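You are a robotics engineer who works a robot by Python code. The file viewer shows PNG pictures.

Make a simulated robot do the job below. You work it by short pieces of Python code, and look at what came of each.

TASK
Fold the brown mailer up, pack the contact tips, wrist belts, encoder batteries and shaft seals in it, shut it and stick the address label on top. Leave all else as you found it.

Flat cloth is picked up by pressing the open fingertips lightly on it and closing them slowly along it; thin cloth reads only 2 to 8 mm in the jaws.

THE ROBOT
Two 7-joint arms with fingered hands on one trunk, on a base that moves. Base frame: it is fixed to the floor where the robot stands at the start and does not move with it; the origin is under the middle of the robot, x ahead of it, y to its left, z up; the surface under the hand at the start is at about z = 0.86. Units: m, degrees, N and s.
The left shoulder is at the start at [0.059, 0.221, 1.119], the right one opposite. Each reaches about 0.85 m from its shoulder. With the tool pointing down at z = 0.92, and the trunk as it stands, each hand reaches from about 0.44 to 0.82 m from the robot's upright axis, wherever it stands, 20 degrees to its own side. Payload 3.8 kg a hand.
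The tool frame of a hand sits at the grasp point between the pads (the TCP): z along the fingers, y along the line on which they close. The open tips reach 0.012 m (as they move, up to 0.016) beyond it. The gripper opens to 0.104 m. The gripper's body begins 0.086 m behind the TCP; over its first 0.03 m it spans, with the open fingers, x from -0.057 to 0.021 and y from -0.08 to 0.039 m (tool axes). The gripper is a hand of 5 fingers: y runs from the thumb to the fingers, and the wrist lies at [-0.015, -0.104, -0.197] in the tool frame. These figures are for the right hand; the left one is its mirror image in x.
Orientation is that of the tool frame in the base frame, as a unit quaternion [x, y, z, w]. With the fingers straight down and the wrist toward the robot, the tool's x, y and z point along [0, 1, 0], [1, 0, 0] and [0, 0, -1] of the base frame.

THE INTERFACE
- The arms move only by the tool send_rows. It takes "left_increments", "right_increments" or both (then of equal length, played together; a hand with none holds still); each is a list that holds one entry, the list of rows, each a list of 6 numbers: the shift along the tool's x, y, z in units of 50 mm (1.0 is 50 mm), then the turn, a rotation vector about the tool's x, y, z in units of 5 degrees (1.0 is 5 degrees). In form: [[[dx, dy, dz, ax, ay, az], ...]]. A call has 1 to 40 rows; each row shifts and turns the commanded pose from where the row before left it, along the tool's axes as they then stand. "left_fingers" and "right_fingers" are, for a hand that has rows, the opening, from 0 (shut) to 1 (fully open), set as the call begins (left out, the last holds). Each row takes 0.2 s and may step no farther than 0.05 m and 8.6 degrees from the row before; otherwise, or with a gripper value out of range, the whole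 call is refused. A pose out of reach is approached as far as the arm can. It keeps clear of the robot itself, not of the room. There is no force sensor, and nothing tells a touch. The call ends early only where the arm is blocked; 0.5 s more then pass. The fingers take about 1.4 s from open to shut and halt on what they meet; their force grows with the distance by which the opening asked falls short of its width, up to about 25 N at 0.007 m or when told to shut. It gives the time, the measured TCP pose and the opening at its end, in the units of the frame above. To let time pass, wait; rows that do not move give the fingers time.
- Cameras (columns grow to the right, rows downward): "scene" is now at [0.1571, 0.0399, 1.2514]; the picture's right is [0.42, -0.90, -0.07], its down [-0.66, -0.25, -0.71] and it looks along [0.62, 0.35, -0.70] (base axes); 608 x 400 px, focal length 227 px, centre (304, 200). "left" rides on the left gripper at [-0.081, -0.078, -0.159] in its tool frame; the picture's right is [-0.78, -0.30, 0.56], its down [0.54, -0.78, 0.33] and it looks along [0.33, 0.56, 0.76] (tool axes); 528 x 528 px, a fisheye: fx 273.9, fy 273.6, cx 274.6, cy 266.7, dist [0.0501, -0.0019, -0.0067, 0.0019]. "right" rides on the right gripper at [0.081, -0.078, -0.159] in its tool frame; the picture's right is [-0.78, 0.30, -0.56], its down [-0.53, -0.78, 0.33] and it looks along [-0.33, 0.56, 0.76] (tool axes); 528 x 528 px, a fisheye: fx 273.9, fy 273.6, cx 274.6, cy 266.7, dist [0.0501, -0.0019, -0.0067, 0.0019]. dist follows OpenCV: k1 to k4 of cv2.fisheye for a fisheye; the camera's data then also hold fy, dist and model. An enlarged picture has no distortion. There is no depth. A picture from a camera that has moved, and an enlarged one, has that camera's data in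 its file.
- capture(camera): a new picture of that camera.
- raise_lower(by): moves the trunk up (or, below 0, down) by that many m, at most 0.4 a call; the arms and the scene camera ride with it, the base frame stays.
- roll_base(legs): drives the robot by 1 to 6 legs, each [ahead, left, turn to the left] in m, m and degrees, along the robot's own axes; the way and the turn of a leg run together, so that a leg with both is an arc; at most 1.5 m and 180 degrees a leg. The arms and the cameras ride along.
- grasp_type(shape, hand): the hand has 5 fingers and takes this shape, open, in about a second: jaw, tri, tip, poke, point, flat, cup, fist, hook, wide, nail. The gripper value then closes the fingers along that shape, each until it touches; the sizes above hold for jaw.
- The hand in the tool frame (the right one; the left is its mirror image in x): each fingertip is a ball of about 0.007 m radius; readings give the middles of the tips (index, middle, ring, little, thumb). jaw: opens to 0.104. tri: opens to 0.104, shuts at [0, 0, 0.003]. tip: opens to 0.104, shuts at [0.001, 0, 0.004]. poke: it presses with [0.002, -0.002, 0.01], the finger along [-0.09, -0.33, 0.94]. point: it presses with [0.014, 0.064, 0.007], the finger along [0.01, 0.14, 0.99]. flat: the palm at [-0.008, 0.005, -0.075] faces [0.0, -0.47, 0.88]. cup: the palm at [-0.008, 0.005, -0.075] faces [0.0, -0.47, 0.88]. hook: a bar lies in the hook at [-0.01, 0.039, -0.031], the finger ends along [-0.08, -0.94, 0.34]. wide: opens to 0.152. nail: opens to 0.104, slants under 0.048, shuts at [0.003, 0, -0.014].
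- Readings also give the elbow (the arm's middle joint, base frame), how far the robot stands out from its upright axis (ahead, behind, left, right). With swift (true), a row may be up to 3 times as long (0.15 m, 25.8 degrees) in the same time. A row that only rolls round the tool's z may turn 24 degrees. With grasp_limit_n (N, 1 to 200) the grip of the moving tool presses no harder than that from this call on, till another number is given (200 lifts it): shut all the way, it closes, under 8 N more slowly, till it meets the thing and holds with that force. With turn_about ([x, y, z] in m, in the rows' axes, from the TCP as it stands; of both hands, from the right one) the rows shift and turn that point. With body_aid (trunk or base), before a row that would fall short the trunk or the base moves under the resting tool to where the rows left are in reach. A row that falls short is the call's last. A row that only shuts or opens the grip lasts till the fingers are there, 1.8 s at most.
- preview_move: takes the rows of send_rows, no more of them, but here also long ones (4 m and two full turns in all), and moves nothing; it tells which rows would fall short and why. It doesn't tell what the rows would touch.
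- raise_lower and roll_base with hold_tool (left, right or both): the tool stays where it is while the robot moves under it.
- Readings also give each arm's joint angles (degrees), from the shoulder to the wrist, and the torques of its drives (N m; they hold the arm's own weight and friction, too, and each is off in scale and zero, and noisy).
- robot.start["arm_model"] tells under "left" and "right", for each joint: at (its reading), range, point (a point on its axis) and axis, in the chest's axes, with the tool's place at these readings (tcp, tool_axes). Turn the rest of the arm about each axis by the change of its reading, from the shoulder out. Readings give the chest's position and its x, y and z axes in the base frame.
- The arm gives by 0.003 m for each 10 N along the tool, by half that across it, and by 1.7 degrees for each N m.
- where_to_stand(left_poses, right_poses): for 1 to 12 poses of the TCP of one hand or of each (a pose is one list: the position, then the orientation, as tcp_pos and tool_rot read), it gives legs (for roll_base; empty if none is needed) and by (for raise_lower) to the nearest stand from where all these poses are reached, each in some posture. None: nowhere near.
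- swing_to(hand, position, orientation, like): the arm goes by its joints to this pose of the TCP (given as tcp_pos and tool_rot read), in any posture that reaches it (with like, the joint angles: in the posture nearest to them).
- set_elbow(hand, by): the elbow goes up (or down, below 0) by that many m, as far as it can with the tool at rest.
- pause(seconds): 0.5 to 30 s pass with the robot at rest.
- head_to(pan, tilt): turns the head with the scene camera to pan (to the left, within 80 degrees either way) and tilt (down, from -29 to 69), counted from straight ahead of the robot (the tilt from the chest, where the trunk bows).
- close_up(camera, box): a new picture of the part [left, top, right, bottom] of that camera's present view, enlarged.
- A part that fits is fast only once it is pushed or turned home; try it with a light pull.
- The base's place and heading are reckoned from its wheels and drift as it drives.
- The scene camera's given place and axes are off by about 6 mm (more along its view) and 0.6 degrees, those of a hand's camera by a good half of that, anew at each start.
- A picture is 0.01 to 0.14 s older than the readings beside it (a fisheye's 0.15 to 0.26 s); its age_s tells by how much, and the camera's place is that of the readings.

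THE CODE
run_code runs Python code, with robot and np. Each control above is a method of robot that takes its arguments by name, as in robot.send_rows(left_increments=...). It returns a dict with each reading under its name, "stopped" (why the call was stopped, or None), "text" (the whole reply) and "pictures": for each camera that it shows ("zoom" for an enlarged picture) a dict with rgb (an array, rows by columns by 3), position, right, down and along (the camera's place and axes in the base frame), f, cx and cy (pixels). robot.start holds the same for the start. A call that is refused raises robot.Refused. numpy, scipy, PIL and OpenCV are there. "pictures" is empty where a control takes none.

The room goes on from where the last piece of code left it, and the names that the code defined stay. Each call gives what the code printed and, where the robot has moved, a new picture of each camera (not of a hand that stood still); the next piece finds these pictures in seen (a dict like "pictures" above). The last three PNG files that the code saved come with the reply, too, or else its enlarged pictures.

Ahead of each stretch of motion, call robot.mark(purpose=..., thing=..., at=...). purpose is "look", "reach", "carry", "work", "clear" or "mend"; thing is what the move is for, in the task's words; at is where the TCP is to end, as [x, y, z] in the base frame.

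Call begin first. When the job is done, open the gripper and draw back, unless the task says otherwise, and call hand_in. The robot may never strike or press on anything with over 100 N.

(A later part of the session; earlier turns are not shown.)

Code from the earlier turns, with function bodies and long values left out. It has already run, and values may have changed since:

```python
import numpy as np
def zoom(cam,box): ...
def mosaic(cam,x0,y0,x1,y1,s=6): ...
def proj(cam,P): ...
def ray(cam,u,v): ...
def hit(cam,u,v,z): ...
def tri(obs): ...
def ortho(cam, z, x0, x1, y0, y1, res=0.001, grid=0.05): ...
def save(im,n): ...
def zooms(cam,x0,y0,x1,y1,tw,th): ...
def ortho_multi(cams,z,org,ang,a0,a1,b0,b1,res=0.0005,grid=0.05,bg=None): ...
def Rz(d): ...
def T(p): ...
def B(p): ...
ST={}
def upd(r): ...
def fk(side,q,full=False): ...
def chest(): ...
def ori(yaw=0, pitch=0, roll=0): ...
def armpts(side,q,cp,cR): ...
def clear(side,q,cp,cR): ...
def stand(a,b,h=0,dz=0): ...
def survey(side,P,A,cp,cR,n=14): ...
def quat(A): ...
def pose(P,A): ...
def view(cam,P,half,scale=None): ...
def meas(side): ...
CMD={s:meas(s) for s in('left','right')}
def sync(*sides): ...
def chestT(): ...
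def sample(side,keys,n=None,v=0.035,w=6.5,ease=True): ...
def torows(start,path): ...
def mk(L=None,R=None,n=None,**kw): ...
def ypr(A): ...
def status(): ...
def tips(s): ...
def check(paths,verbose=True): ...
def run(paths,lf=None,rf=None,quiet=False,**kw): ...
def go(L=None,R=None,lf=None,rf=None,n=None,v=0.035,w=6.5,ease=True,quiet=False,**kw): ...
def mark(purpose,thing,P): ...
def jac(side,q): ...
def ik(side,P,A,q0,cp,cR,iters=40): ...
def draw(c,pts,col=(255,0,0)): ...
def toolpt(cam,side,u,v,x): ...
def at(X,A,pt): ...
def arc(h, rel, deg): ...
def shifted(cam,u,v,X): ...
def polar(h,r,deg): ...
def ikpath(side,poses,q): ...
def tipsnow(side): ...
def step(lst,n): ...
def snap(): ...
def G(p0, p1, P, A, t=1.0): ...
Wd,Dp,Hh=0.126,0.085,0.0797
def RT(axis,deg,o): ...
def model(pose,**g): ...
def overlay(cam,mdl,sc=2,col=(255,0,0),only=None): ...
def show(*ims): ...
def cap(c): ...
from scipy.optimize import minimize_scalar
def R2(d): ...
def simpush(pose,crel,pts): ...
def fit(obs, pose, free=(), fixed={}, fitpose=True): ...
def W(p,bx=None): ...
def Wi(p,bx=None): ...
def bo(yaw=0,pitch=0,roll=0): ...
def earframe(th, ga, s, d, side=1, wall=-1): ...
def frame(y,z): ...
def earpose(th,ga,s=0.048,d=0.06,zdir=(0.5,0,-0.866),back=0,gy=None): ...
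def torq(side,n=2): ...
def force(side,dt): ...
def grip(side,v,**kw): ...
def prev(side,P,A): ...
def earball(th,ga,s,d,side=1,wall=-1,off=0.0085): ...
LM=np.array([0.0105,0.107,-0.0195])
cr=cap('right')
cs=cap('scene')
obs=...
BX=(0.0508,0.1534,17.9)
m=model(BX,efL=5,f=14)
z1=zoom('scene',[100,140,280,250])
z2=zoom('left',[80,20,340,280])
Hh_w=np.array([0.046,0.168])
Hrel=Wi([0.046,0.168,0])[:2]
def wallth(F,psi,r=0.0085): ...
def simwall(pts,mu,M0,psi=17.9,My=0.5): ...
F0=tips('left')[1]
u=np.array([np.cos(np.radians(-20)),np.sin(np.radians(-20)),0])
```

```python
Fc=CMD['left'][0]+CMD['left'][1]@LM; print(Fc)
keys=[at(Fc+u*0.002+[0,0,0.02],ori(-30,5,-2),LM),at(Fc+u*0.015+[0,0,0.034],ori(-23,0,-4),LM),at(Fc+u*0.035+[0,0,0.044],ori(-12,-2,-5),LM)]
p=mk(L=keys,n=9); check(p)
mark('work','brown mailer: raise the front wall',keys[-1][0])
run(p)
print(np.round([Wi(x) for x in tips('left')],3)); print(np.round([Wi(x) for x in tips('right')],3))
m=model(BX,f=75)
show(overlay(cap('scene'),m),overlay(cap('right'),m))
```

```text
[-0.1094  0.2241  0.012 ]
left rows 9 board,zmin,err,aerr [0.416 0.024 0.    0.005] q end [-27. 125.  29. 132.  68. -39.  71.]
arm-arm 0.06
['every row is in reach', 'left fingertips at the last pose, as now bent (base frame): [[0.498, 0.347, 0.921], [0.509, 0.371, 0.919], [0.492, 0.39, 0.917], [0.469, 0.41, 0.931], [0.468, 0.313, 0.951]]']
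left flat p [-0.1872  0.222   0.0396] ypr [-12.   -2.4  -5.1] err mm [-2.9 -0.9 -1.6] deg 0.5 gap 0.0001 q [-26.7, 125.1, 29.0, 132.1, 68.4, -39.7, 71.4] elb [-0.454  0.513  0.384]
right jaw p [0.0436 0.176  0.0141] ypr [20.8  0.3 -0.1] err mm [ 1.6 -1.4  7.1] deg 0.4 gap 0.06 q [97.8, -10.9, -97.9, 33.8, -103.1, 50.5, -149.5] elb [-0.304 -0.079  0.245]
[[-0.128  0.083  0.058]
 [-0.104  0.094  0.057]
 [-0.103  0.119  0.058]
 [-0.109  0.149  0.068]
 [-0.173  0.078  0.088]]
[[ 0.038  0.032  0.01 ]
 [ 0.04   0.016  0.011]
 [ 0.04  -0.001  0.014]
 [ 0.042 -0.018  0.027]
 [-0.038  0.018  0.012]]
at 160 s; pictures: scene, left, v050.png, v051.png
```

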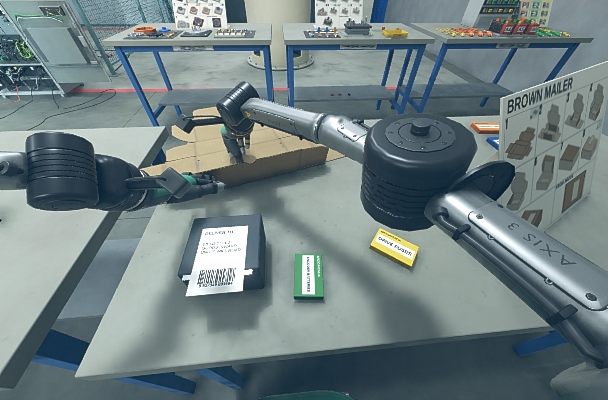

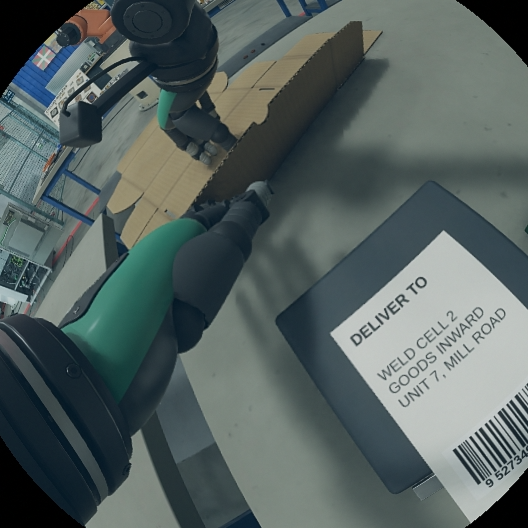

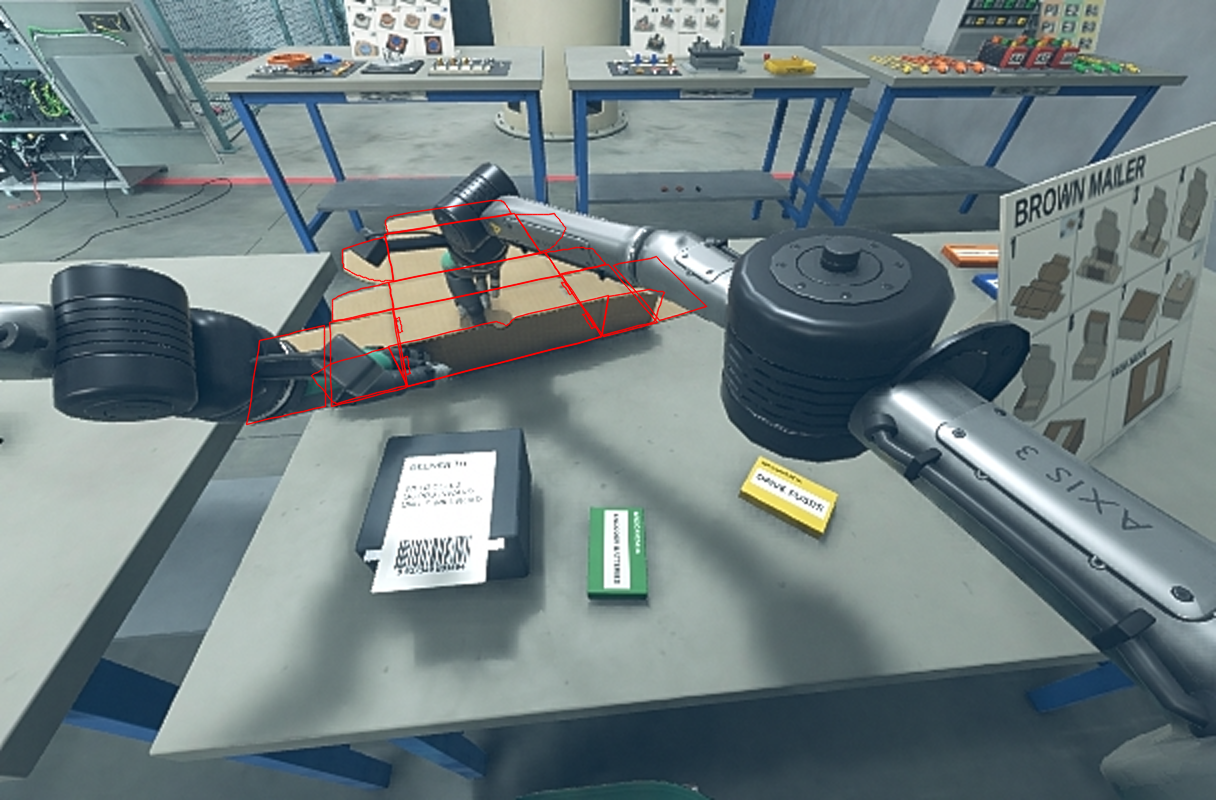

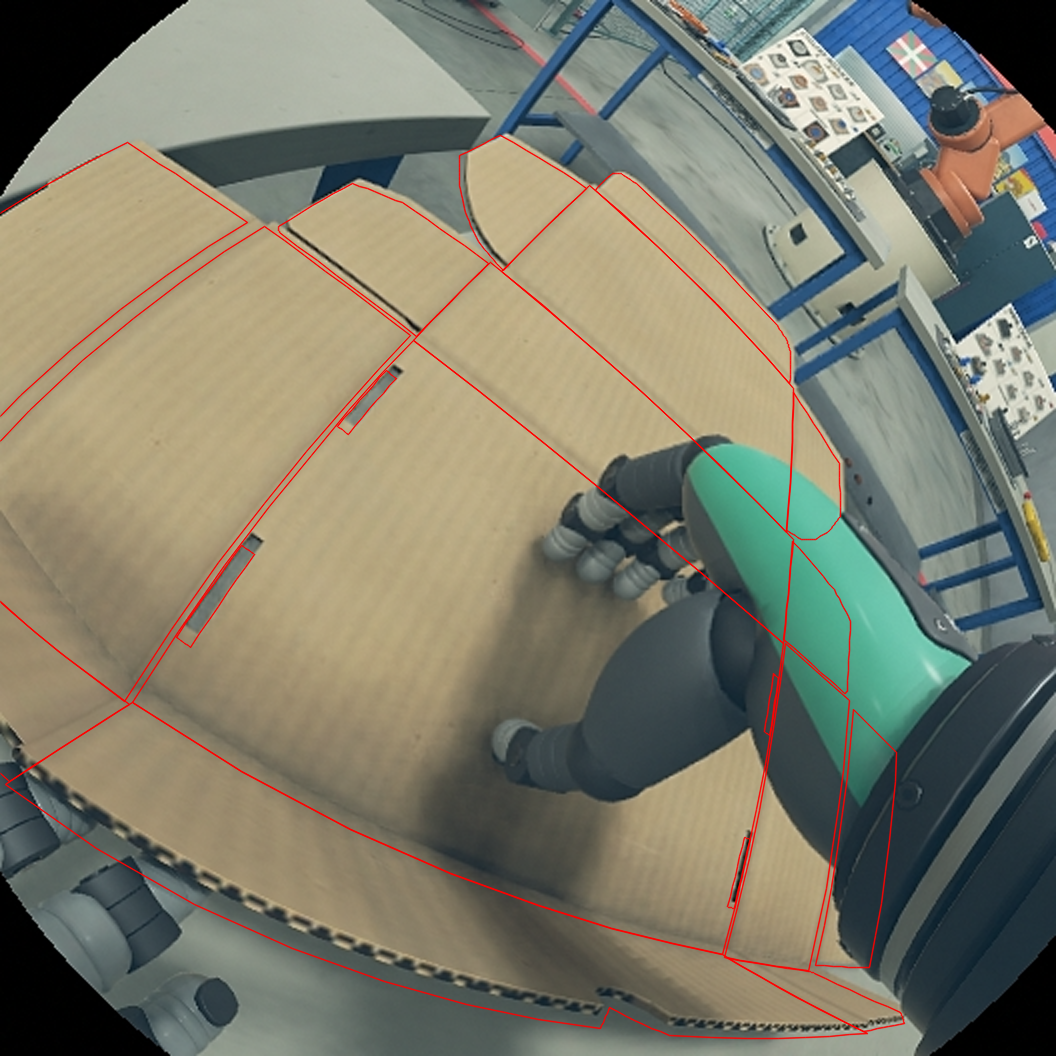

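```python
def wallball(th,s,y,wall=-1,off=0.0095):
    t=np.radians(th); es=np.array([wall*np.cos(t),0,np.sin(t)]); nw=np.array([-wall*np.sin(t),0,np.cos(t)])
    return W(np.array([wall*Dp,y,0.0015])+s*es-off*nw)
import copy
def dry(*plans):
    # check a chain of (L,R,n) without moving
    sv=copy.deepcopy(dict(CMD)); allp={s:[] for s in('left','right')}
    try:
        for L,R,n in plans:
            p=mk(L=L or [CMD['left']],R=R or [CMD['right']],n=n)
            for s in p: allp[s]+=list(p[s]); CMD[s]=p[s][-1]
    finally:
        for s in sv: CMD[s]=sv[s]
    check(allp); return allp
Ap=ori(-15,-6,-3)
L1=[at(wallball(62,0.061,0.09),ori(-13,-3,-4),LM),at(wallball(46,0.064,0.082),ori(-14,-5,-4),LM)]
L2=[at(wallball(46,0.066,0.028),Ap,LM)]
AR2=ori(28,8,0); PR2=W([0.042,0.0,0.005])
R2k=[(CMD['right'][0]+[0.003,0.001,0.017],ori(22,1,0)),(PR2+[0,0,0.019],AR2),(PR2,AR2)]
L3=[at(wallball(t,s,y),ori(-15,pt,-3),LM) for t,s,y,pt in((65,0.062,0.026,-6),(85,0.06,0.022,-4),(105,0.06,0.018,-2),(123,0.06,0.015,0))]
dry((L1,None,4),(L2,R2k,7),(L3,None,8))
for P,A in L2+L3: print(np.round([Wi(P+A@x) for x in ST['left_fingertips']],3).tolist())
```

```text
left rows 19 board,zmin,err,aerr [0.347 0.066 0.    0.009] q end [-41. 140.  41. 117.  69. -37.  73.]
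right rows 19 board,zmin,err,aerr [0.153 0.038 0.003 0.969] q end [  94.  -15. -100.   19.  -90.   37. -171.]
arm-arm 0.009
['right hand would fall short: row 9 (row 9: joint 7 at its end (1 is at the shoulder); short by 0.006 m and 1.0 degrees; the last pose is in reach with the trunk moved by -0.15 m; with body_aid the robot looks for a place from which the rows are in reach)', 'left fingertips at the last pose, as now bent (base frame): [[0.582, 0.315, 0.92], [0.594, 0.339, 0.921], [0.58, 0.358, 0.925], [0.555, 0.379, 0.932], [0.549, 0.283, 0.948]]', 'right fingertips at the last pose, as now bent (base frame): [[0.7, 0.427, 0.867], [0.714, 0.417, 0.868], [0.726, 0.407, 0.871], [0.738, 0.396, 0.883], [0.659, 0.363, 0.858]]']
[[-0.16, 0.017, 0.047], [-0.135, 0.027, 0.046], [-0.133, 0.051, 0.048], [-0.137, 0.081, 0.06], [-0.204, 0.013, 0.078]]
[[-0.142, 0.015, 0.058], [-0.118, 0.025, 0.057], [-0.116, 0.049, 0.06], [-0.119, 0.079, 0.071], [-0.186, 0.011, 0.09]]
[[-0.122, 0.011, 0.064], [-0.098, 0.021, 0.064], [-0.096, 0.046, 0.066], [-0.099, 0.076, 0.077], [-0.167, 0.007, 0.095]]
[[-0.101, 0.007, 0.065], [-0.077, 0.017, 0.066], [-0.075, 0.042, 0.067], [-0.079, 0.072, 0.078], [-0.147, 0.004, 0.094]]
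[[-0.083, 0.004, 0.06], [-0.058, 0.014, 0.061], [-0.057, 0.039, 0.062], [-0.061, 0.069, 0.072], [-0.129, 0.001, 0.088]]
at 160 s; pictures: scene
```

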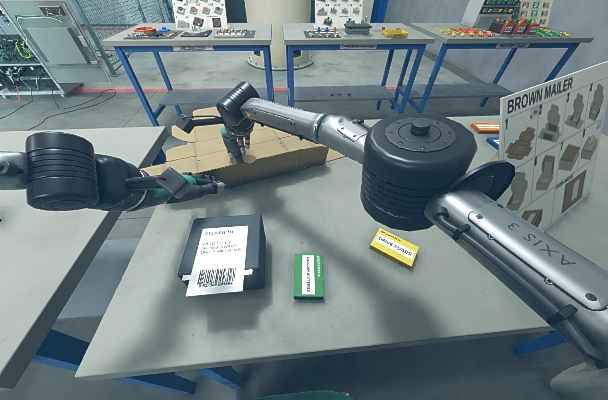

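```python
for ry,rp,rx,ryy in((18,10,0.038,0.0),(15,12,0.042,0.0),(20,10,0.036,-0.01)):
  for ly,y0 in((-22,0.04),(-28,0.035)):
    print('--',ry,rp,rx,ryy,ly,y0)
    L2=[at(wallball(46,0.066,y0),ori(ly,-3,-3),LM)]
    AR2=ori(ry,rp,0); PR2=W([rx,ryy,0.005])
    R2k=[(CMD['right'][0]+[0.003,0.001,0.017],ori(20,2,0)),(PR2+[0,0,0.019],AR2),(PR2,AR2)]
    L3=[at(wallball(t,s,y),ori(ly,pt,-3),LM) for t,s,y,pt in((65,0.06,y0-0.003,0),(85,0.058,y0-0.008,4),(105,0.058,y0-0.014,7),(123,0.058,y0-0.018,9))]
    _=dry((L1,None,4),(L2,R2k,7),(L3,None,8))
```

```text
-- 18 10 0.038 0.0 -22 0.04
left rows 19 board,zmin,err,aerr [0.388 0.051 0.    0.009] q end [-44. 131.  39. 121.  46. -30.  80.]
right rows 19 board,zmin,err,aerr [0.149 0.037 0.    0.012] q end [  95.  -12. -101.   28. -109.   39. -145.]
arm-arm 0.024
['every row is in reach', 'left fingertips at the last pose, as now bent (base frame): [[0.574, 0.321, 0.917], [0.588, 0.343, 0.92], [0.576, 0.364, 0.922], [0.553, 0.387, 0.925], [0.534, 0.293, 0.938]]', 'right fingertips at the last pose, as now bent (base frame): [[0.703, 0.421, 0.868], [0.715, 0.408, 0.869], [0.725, 0.396, 0.872], [0.734, 0.383, 0.884], [0.652, 0.365, 0.857]]']
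-- 18 10 0.038 0.0 -28 0.035
left rows 19 board,zmin,err,aerr [0.402 0.051 0.    0.025] q end [-44. 130.  37. 118.  53. -24.  67.]
right rows 19 board,zmin,err,aerr [0.149 0.037 0.    0.012] q end [  95.  -12. -101.   28. -109.   39. -145.]
arm-arm 0.018
['every row is in reach', 'left fingertips at the last pose, as now bent (base frame): [[0.575, 0.319, 0.917], [0.591, 0.34, 0.92], [0.582, 0.362, 0.922], [0.561, 0.387, 0.925], [0.532, 0.295, 0.938]]', 'right fingertips at the last pose, as now bent (base frame): [[0.703, 0.421, 0.868], [0.715, 0.408, 0.869], [0.725, 0.396, 0.872], [0.734, 0.383, 0.884], [0.652, 0.365, 0.857]]']
-- 15 12 0.042 0.0 -22 0.04
left rows 19 board,zmin,err,aerr [0.388 0.051 0.    0.009] q end [-44. 131.  39. 121.  46. -30.  80.]
right rows 19 board,zmin,err,aerr [0.148 0.036 0.    0.012] q end [  95.  -12. -103.   29. -113.   38. -137.]
arm-arm 0.024
['every row is in reach', 'left fingertips at the last pose, as now bent (base frame): [[0.574, 0.321, 0.917], [0.588, 0.343, 0.92], [0.576, 0.364, 0.922], [0.553, 0.387, 0.925], [0.534, 0.293, 0.938]]', 'right fingertips at the last pose, as now bent (base frame): [[0.707, 0.422, 0.869], [0.718, 0.409, 0.871], [0.728, 0.396, 0.874], [0.736, 0.382, 0.886], [0.654, 0.369, 0.855]]']
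-- 15 12 0.042 0.0 -28 0.035
left rows 19 board,zmin,err,aerr [0.402 0.051 0.    0.025] q end [-44. 130.  37. 118.  53. -24.  67.]
right rows 19 board,zmin,err,aerr [0.148 0.036 0.    0.012] q end [  95.  -12. -103.   29. -113.   38. -137.]
arm-arm 0.017
['every row is in reach', 'left fingertips at the last pose, as now bent (base frame): [[0.575, 0.319, 0.917], [0.591, 0.34, 0.92], [0.582, 0.362, 0.922], [0.561, 0.387, 0.925], [0.532, 0.295, 0.938]]', 'right fingertips at the last pose, as now bent (base frame): [[0.707, 0.422, 0.869], [0.718, 0.409, 0.871], [0.728, 0.396, 0.874], [0.736, 0.382, 0.886], [0.654, 0.369, 0.855]]']
-- 20 10 0.036 -0.01 -22 0.04
left rows 19 board,zmin,err,aerr [0.388 0.051 0.    0.009] q end [-44. 131.  39. 121.  46. -30.  80.]
right rows 19 board,zmin,err,aerr [0.142 0.037 0.    0.012] q end [  95.   -9. -100.   32. -108.   38. -147.]
arm-arm 0.025
['every row is in reach', 'left fingertips at the last pose, as now bent (base frame): [[0.574, 0.321, 0.917], [0.588, 0.343, 0.92], [0.576, 0.364, 0.922], [0.553, 0.387, 0.925], [0.534, 0.293, 0.938]]', 'right fingertips at the last pose, as now bent (base frame): [[0.707, 0.413, 0.868], [0.719, 0.401, 0.869], [0.729, 0.389, 0.872], [0.739, 0.376, 0.884], [0.658, 0.355, 0.857]]']
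-- 20 10 0.036 -0.01 -28 0.035
left rows 19 board,zmin,err,aerr [0.402 0.051 0.    0.025] q end [-44. 130.  37. 118.  53. -24.  67.]
right rows 19 board,zmin,err,aerr [0.142 0.037 0.    0.012] q end [  95.   -9. -100.   32. -108.   38. -147.]
arm-arm 0.019
['every row is in reach', 'left fingertips at the last pose, as now bent (base frame): [[0.575, 0.319, 0.917], [0.591, 0.34, 0.92], [0.582, 0.362, 0.922], [0.561, 0.387, 0.925], [0.532, 0.295, 0.938]]', 'right fingertips at the last pose, as now bent (base frame): [[0.707, 0.413, 0.868], [0.719, 0.401, 0.869], [0.729, 0.389, 0.872], [0.739, 0.376, 0.884], [0.658, 0.355, 0.857]]']
at 160 s; pictures: scene
```

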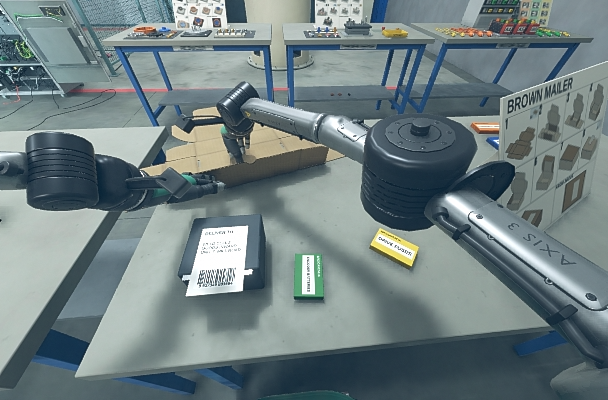

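```python
ly,y0=-21,0.04
L1=[at(wallball(62,0.061,0.09),ori(-14,-3,-4),LM),at(wallball(47,0.065,0.08),ori(-17,-4,-4),LM)]
L2=[at(wallball(45,0.066,y0),ori(ly,-3,-3),LM)]
AR2=ori(17,10,0); PR2=W([0.040,0.0,0.005])
R2k=[(CMD['right'][0]+[0.002,0.001,0.018],ori(20,2,0)),(PR2+[0,0,0.021],AR2)]
mark('work','brown mailer: ease off the front wall to take a better hold',L2[-1][0])
go(L=L1,n=4,quiet=True)
mark('reach','brown mailer: hold its floor farther back',PR2)
go(L=L2,R=R2k,n=5,rf=0.0,quiet=True)
go(R=[(PR2,AR2)],n=3)
print(np.round([Wi(x) for x in tips('left')],3)); print(np.round([Wi(x) for x in tips('right')],3))
m=model(BX,f=46)
show(overlay(cap('scene'),m),overlay(cap('right'),m),overlay(cap('left'),m))
```

```text
left flat p [-0.2005  0.1766  0.0302] ypr [-21.   -2.9  -3. ] err mm [-2.6 -0.5  2.1] deg 0.1 gap 0.0001 q [-32.7, 133.3, 34.1, 131.9, 66.1, -37.1, 72.7] elb [-0.418  0.483  0.4  ]
right jaw p [0.0899 0.1669 0.0136] ypr [16.8 10.4  0.1] err mm [1.1 1.2 8.6] deg 0.4 gap 0.0001 q [94.2, -13.6, -96.8, 25.3, -112.3, 40.0, -145.5] elb [-0.308 -0.067  0.229]
[[-0.164  0.031  0.047]
 [-0.143  0.041  0.043]
 [-0.135  0.063  0.048]
 [-0.135  0.095  0.06 ]
 [-0.21   0.033  0.077]]
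[[ 0.044  0.009  0.01 ]
 [ 0.047 -0.012  0.011]
 [ 0.044 -0.026  0.014]
 [ 0.045 -0.043  0.026]
 [ 0.045 -0.001  0.015]]
at 165 s; pictures: scene, right, left, v052.png, v053.png, v054.png
```

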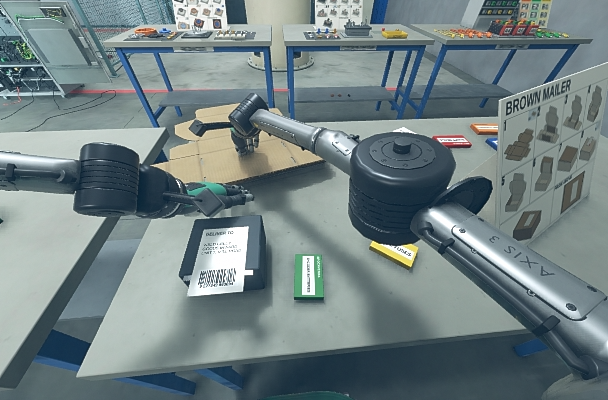

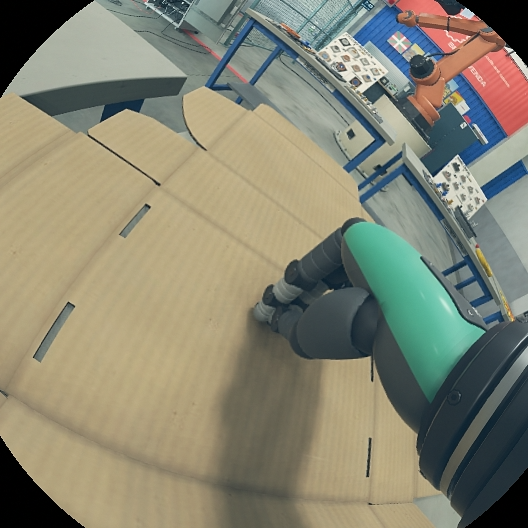

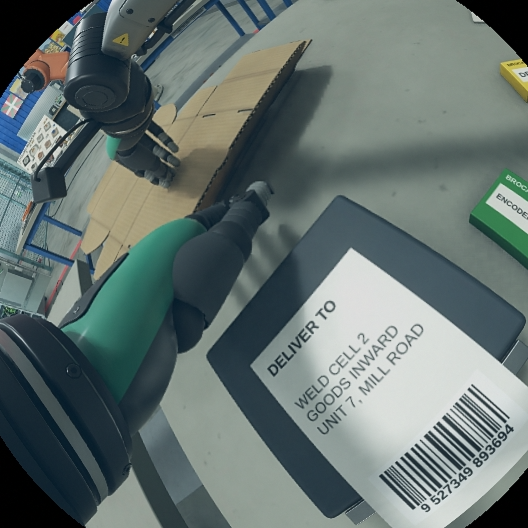

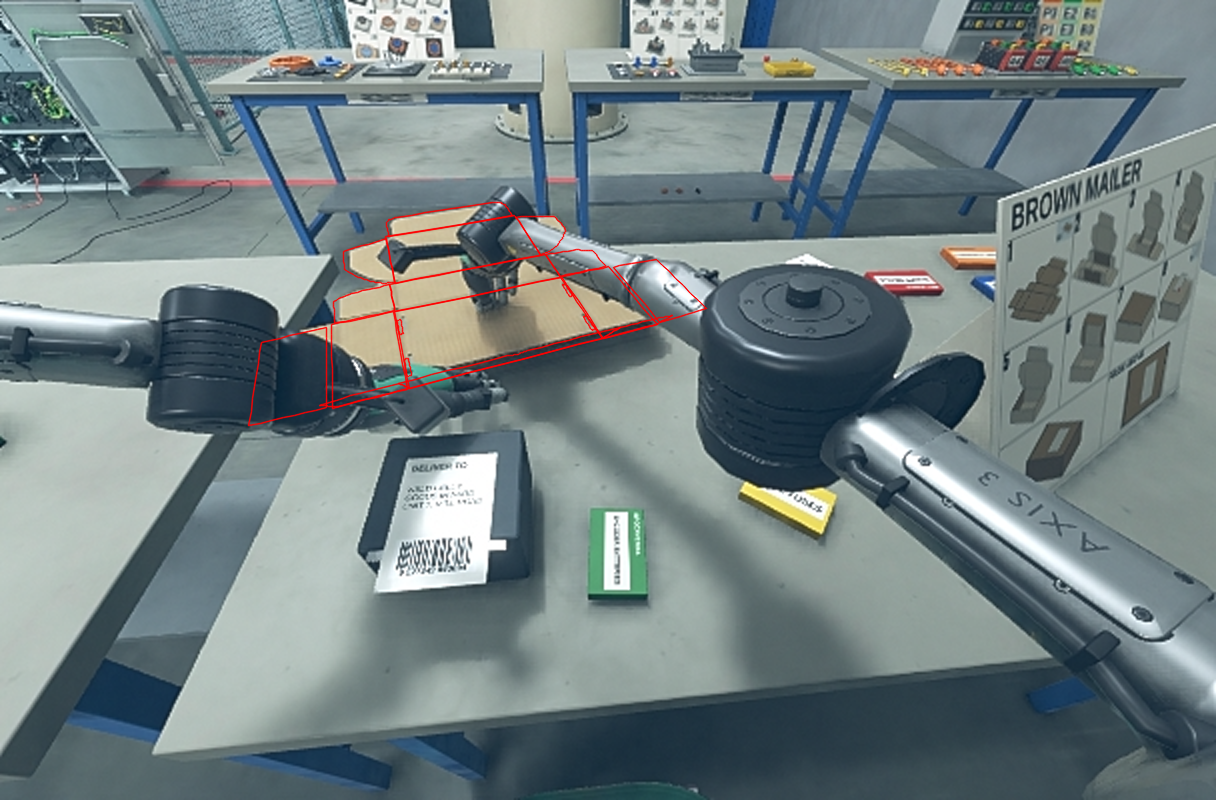

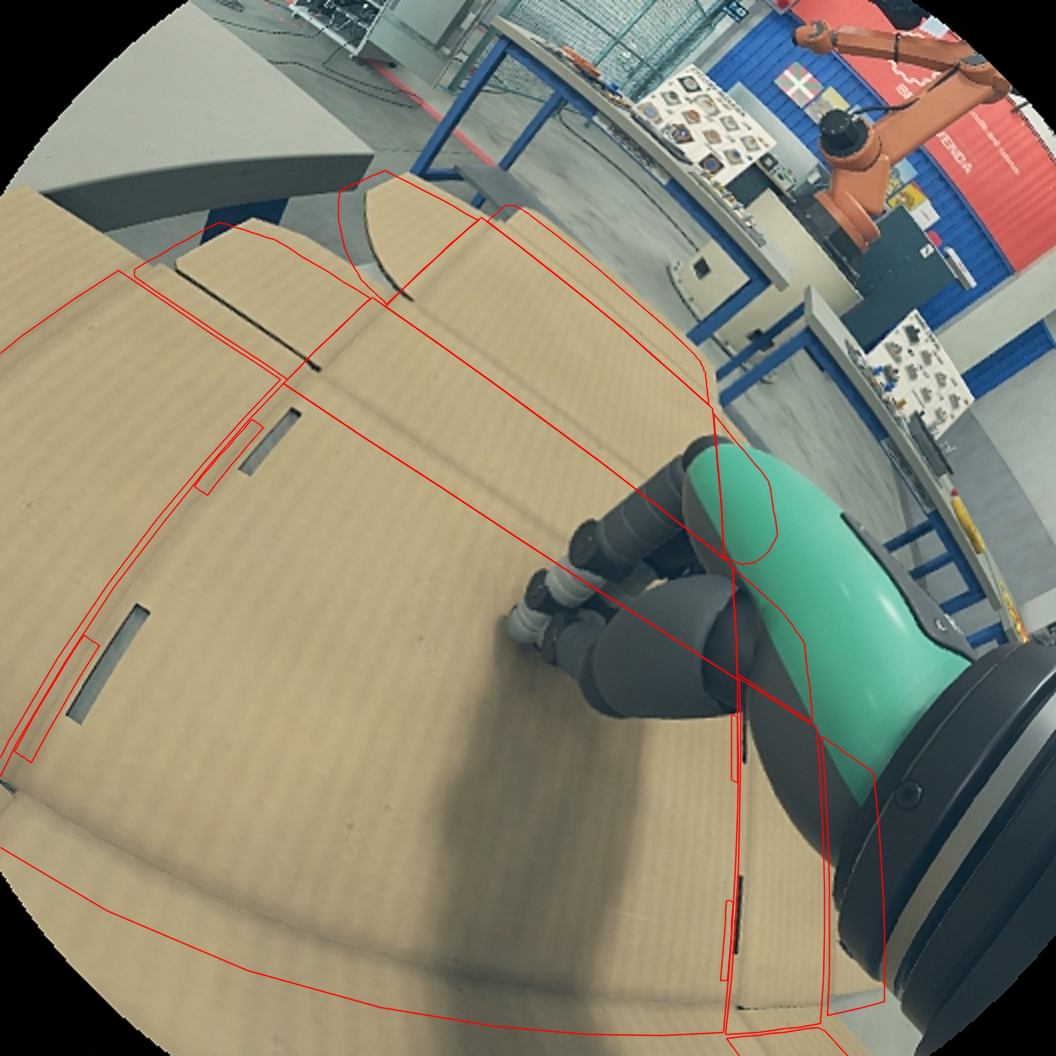

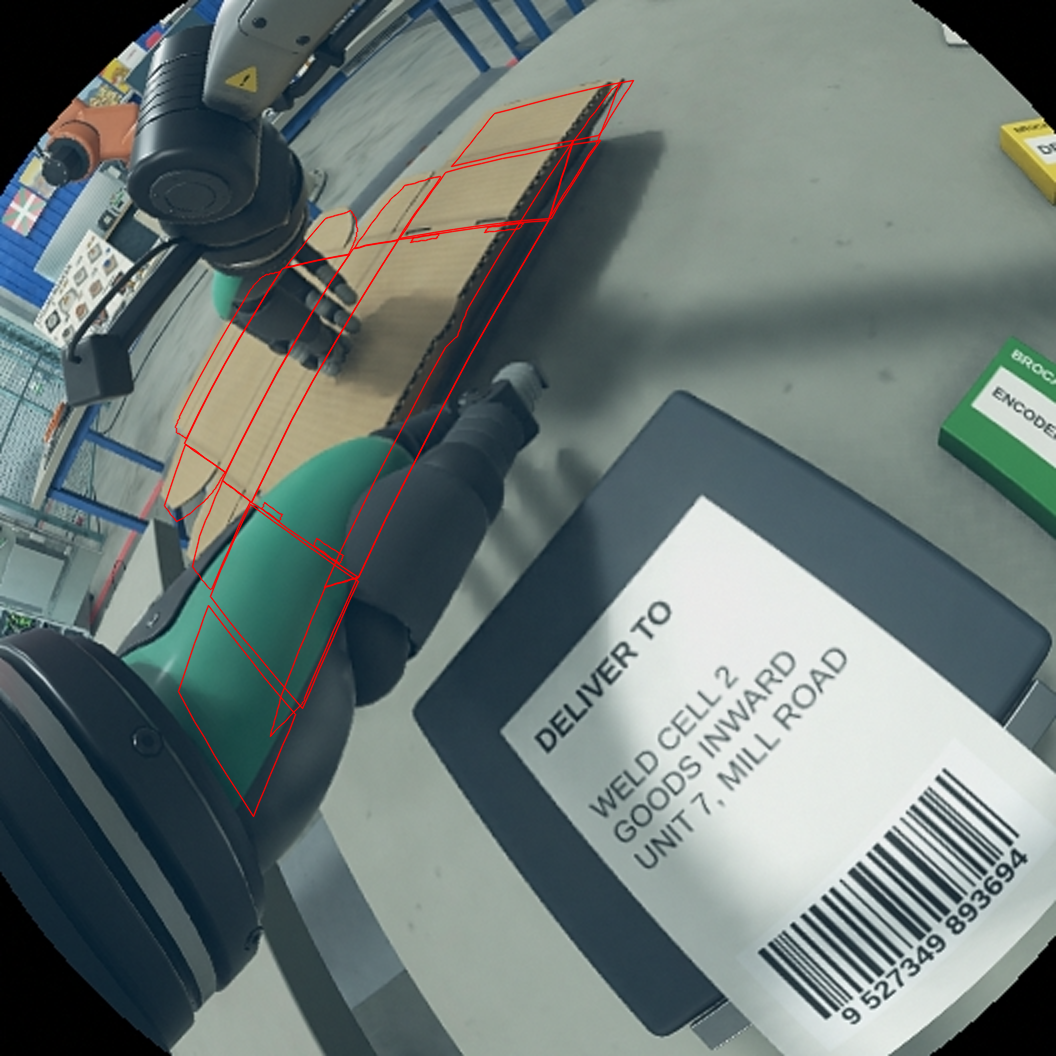

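```python
cr=cap('right'); cl=cap('left')
obs=[(cr,'base',1,15/2,790/2),(cr,'base',2,320/2,370/2),(cr,'base',0,738/2,1007/2),(cr,'slotL0',0,80/2,725/2),(cr,'slotL0',1,150/2,612/2),(cr,'slotL1',0,250/2,477/2),(cr,'slotL1',1,301/2,413/2),(cr,'lid',1,412/2,300/2)]
ps,g=fit(obs,BX)
BX=tuple(float(x) for x in ps)
z=zoom('left',[150,20,350,230])
show(overlay(z,model(BX,f=42),sc=2,only=['f','efR','base']))
```

```text
pose [ 0.0657  0.1513 17.2222] {} res mm [0.7 1.6 2.  0.6 0.5 0.7 0.3 2. ]
at 165 s; pictures: v055.png
```

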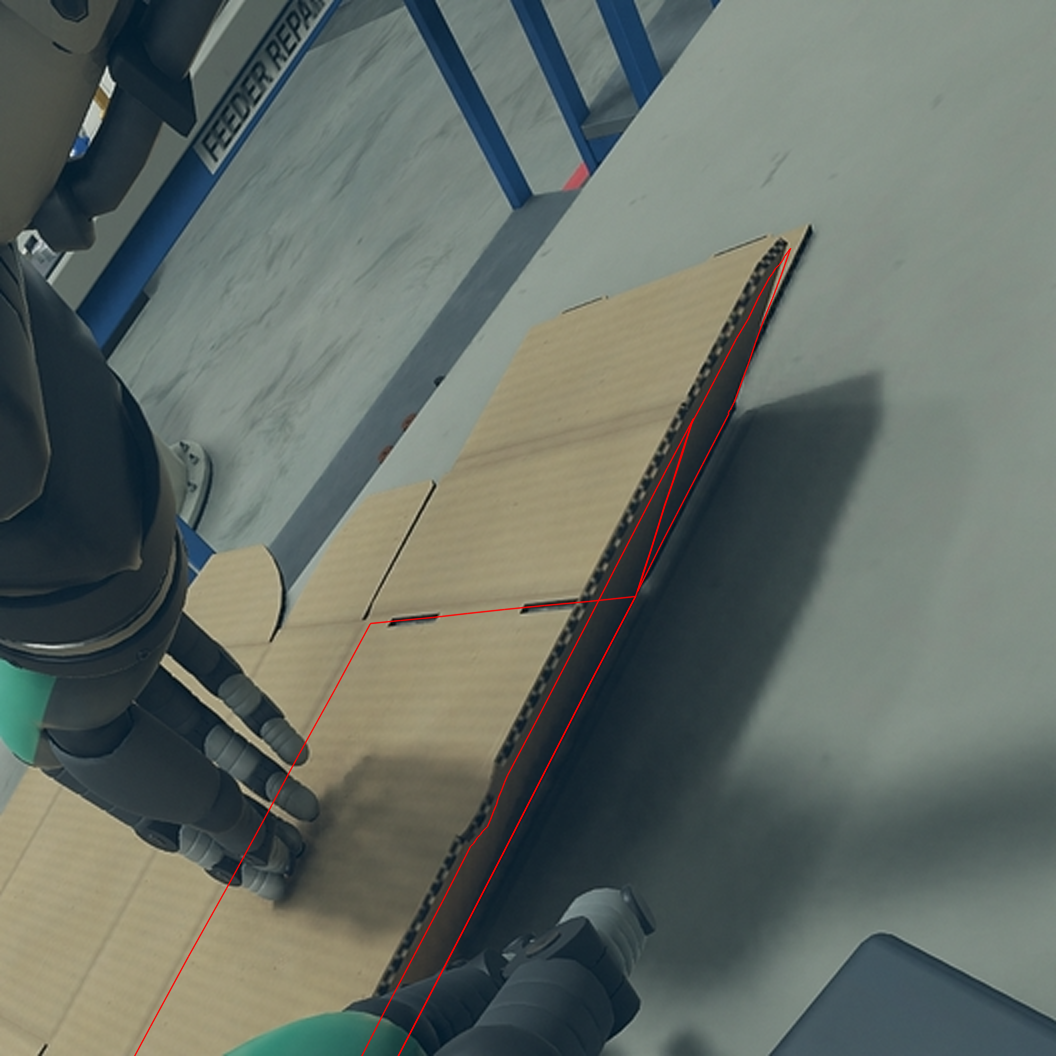

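```python
LR=np.array([0.032,0.096,-0.021])
L3=[at(wallball(t,s,y),ori(ly,pt,-6),LR) for t,s,y,pt,ly in((50,0.06,0.064,-2,-20),(70,0.057,0.057,1,-19),(90,0.057,0.05,4,-18),(108,0.058,0.044,6,-18),(123,0.06,0.04,7,-18))]
p=mk(L=L3,n=11); check(p)
mark('work','brown mailer: fold the front wall past upright',L3[-1][0])
run(p)
print(np.round([Wi(x) for x in tips('left')],3)); print(np.round([Wi(x) for x in tips('right')],3))
m=model(BX,f=120)
show(overlay(cap('scene'),m),overlay(cap('right'),m),overlay(cap('left'),m))
```

```text
left rows 11 board,zmin,err,aerr [0.373 0.059 0.    0.008] q end [-45. 136.  40. 117.  53. -31.  82.]
arm-arm 0.016
['every row is in reach', 'left fingertips at the last pose, as now bent (base frame): [[0.592, 0.319, 0.923], [0.602, 0.341, 0.919], [0.592, 0.362, 0.921], [0.567, 0.384, 0.928], [0.555, 0.289, 0.946]]']
left flat p [-0.1088  0.1668  0.0318] ypr [-18.1   7.7  -5.9] err mm [-6.  -0.   3.8] deg 0.7 gap 0.0001 q [-44.2, 135.3, 40.2, 118.5, 50.9, -31.4, 83.3] elb [-0.385  0.476  0.37 ]
right jaw p [0.0892 0.1672 0.0157] ypr [16.7 10.7  0.1] err mm [ 0.3  1.5 10.7] deg 0.8 gap 0.0001 q [94.4, -13.3, -96.8, 25.6, -112.4, 40.0, -145.2] elb [-0.31  -0.069  0.23 ]
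[[-0.093  0.008  0.067]
 [-0.071  0.018  0.063]
 [-0.067  0.041  0.063]
 [-0.07   0.075  0.072]
 [-0.141  0.01   0.09 ]]
[[ 0.03   0.016  0.012]
 [ 0.033 -0.004  0.013]
 [ 0.03  -0.019  0.016]
 [ 0.031 -0.035  0.028]
 [ 0.031  0.006  0.017]]
at 168 s; pictures: scene, left, v056.png, v057.png, v058.png
```

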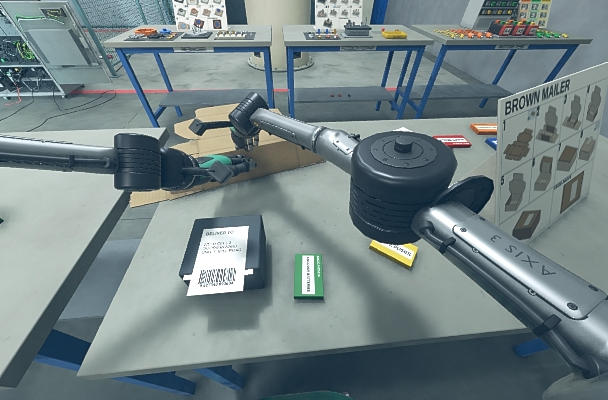

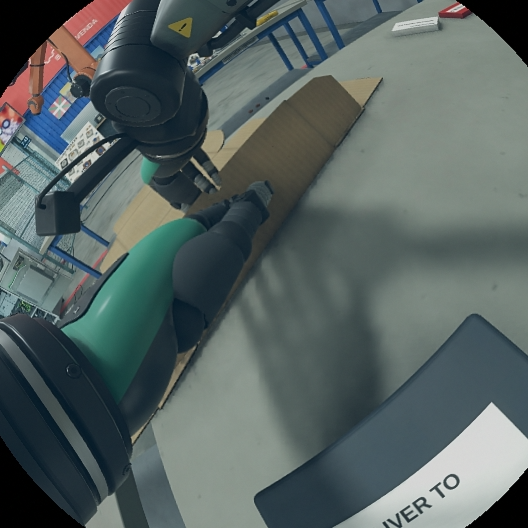

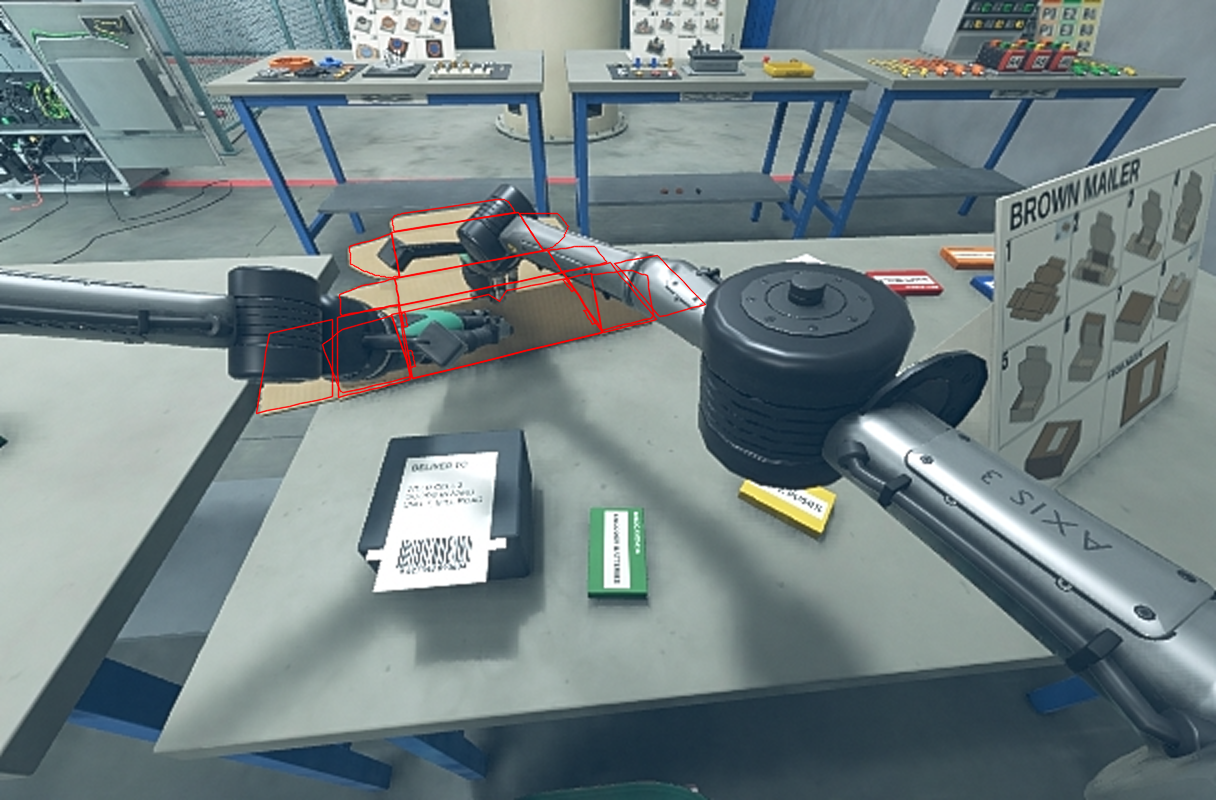

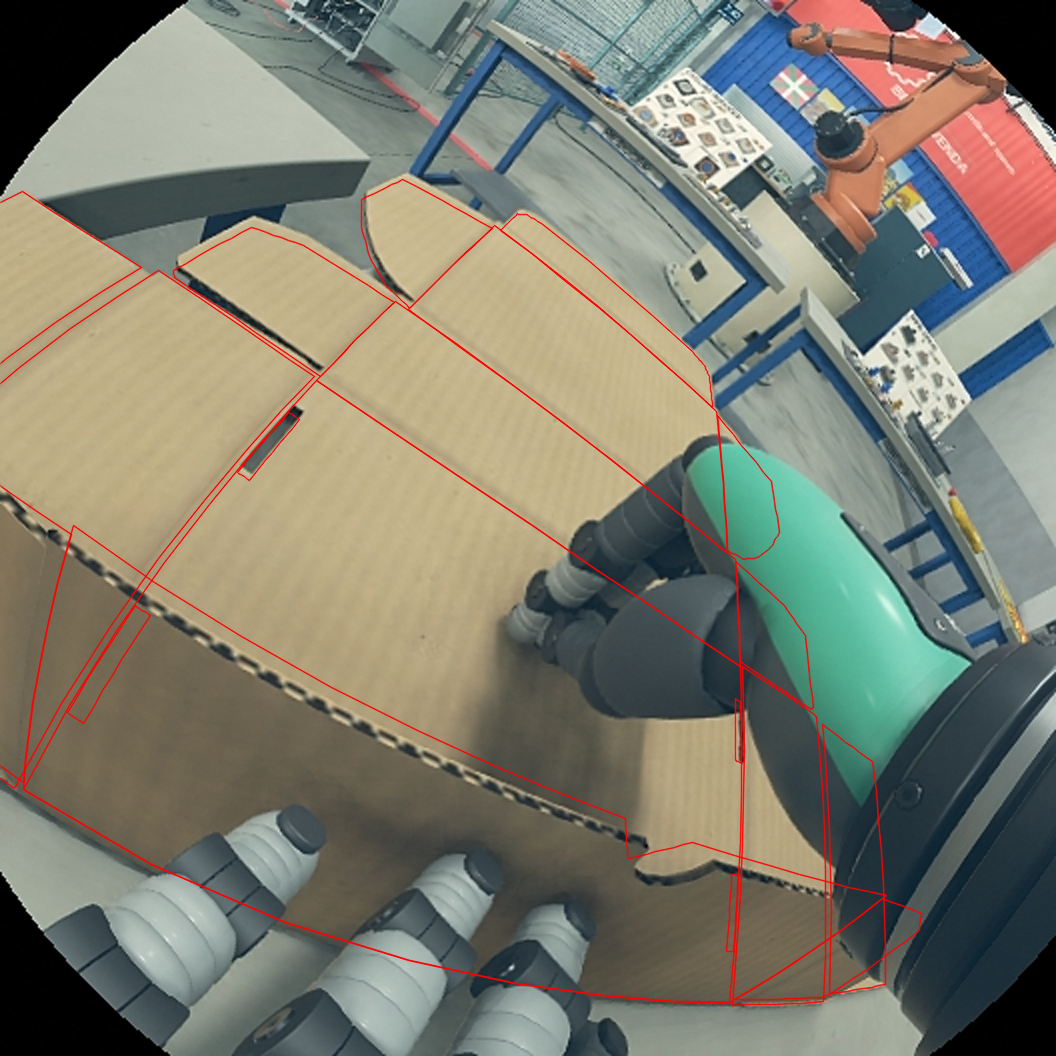

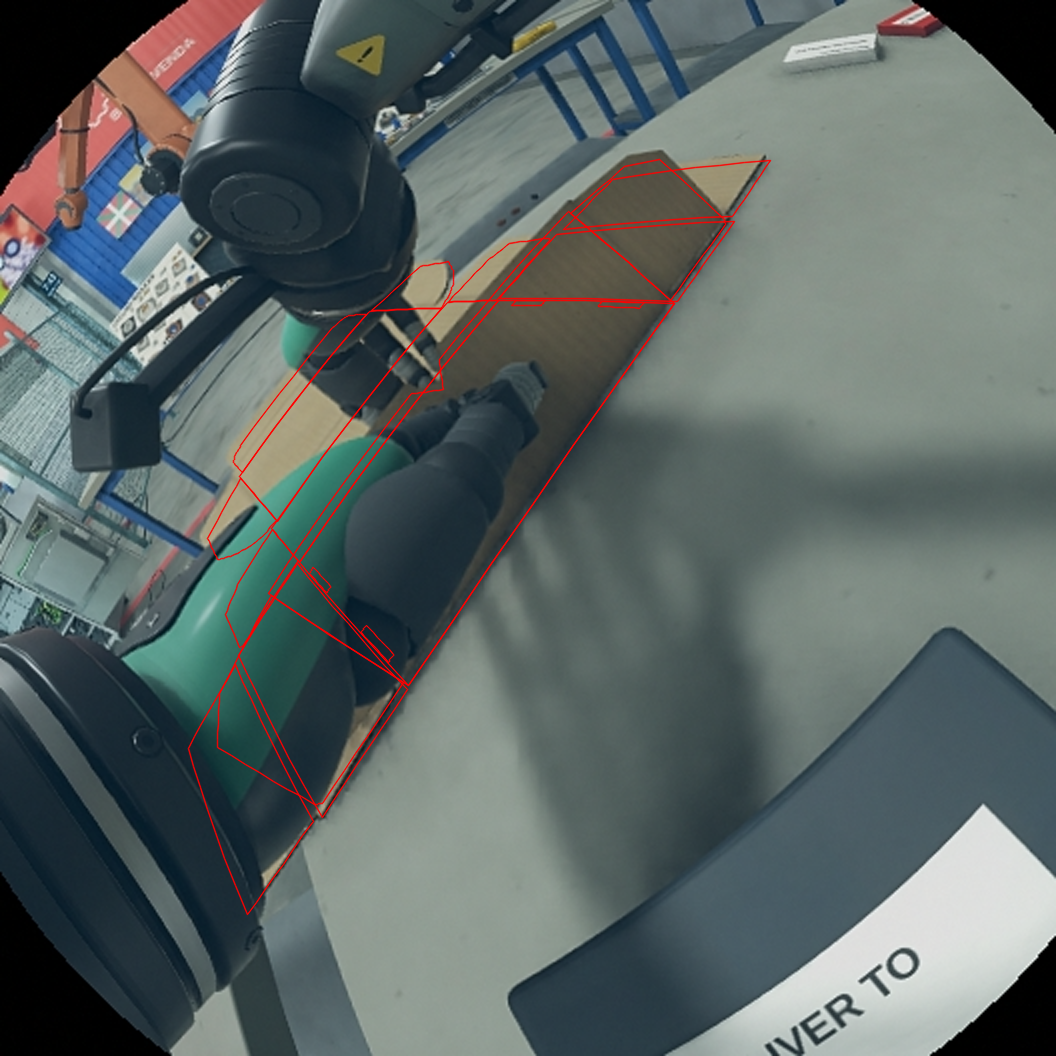

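```python
k=at(wallball(130,0.061,0.038),ori(-18,7,-6),LR)
mark('work','brown mailer: fold the front wall past upright',k[0])
go(L=[k],n=2,quiet=True)
cr=cap('right'); im1=overlay(cr,model(BX,f=124),only=['f','base'])
k1=at(wallball(95,0.062,0.05),ori(-20,5,-4),LR); k2=at(W([-0.135,0.10,0.085]),ori(-28,2,0),LR)
mark('clear','brown mailer: front wall',k2[0])
go(L=[k1,k2],n=6)
m=model(BX,f=90)
show(im1,overlay(cap('right'),m),overlay(cap('left'),m))
```

```text
left flat p [-0.1938  0.223   0.0622] ypr [-28.1   1.8   0.1] err mm [-1.8 -0.3  1.5] deg 0.2 gap 0.0001 q [-18.6, 123.9, 22.8, 133.9, 72.4, -32.1, 51.6] elb [-0.47   0.517  0.396]
right jaw p [0.0902 0.1671 0.0135] ypr [16.8 10.5  0. ] err mm [1.4 1.4 8.5] deg 0.6 gap 0.0001 q [94.3, -13.4, -96.8, 25.7, -112.4, 40.1, -145.3] elb [-0.309 -0.066  0.23 ]
at 171 s; pictures: scene, left, v059.png, v060.png, v061.png
```

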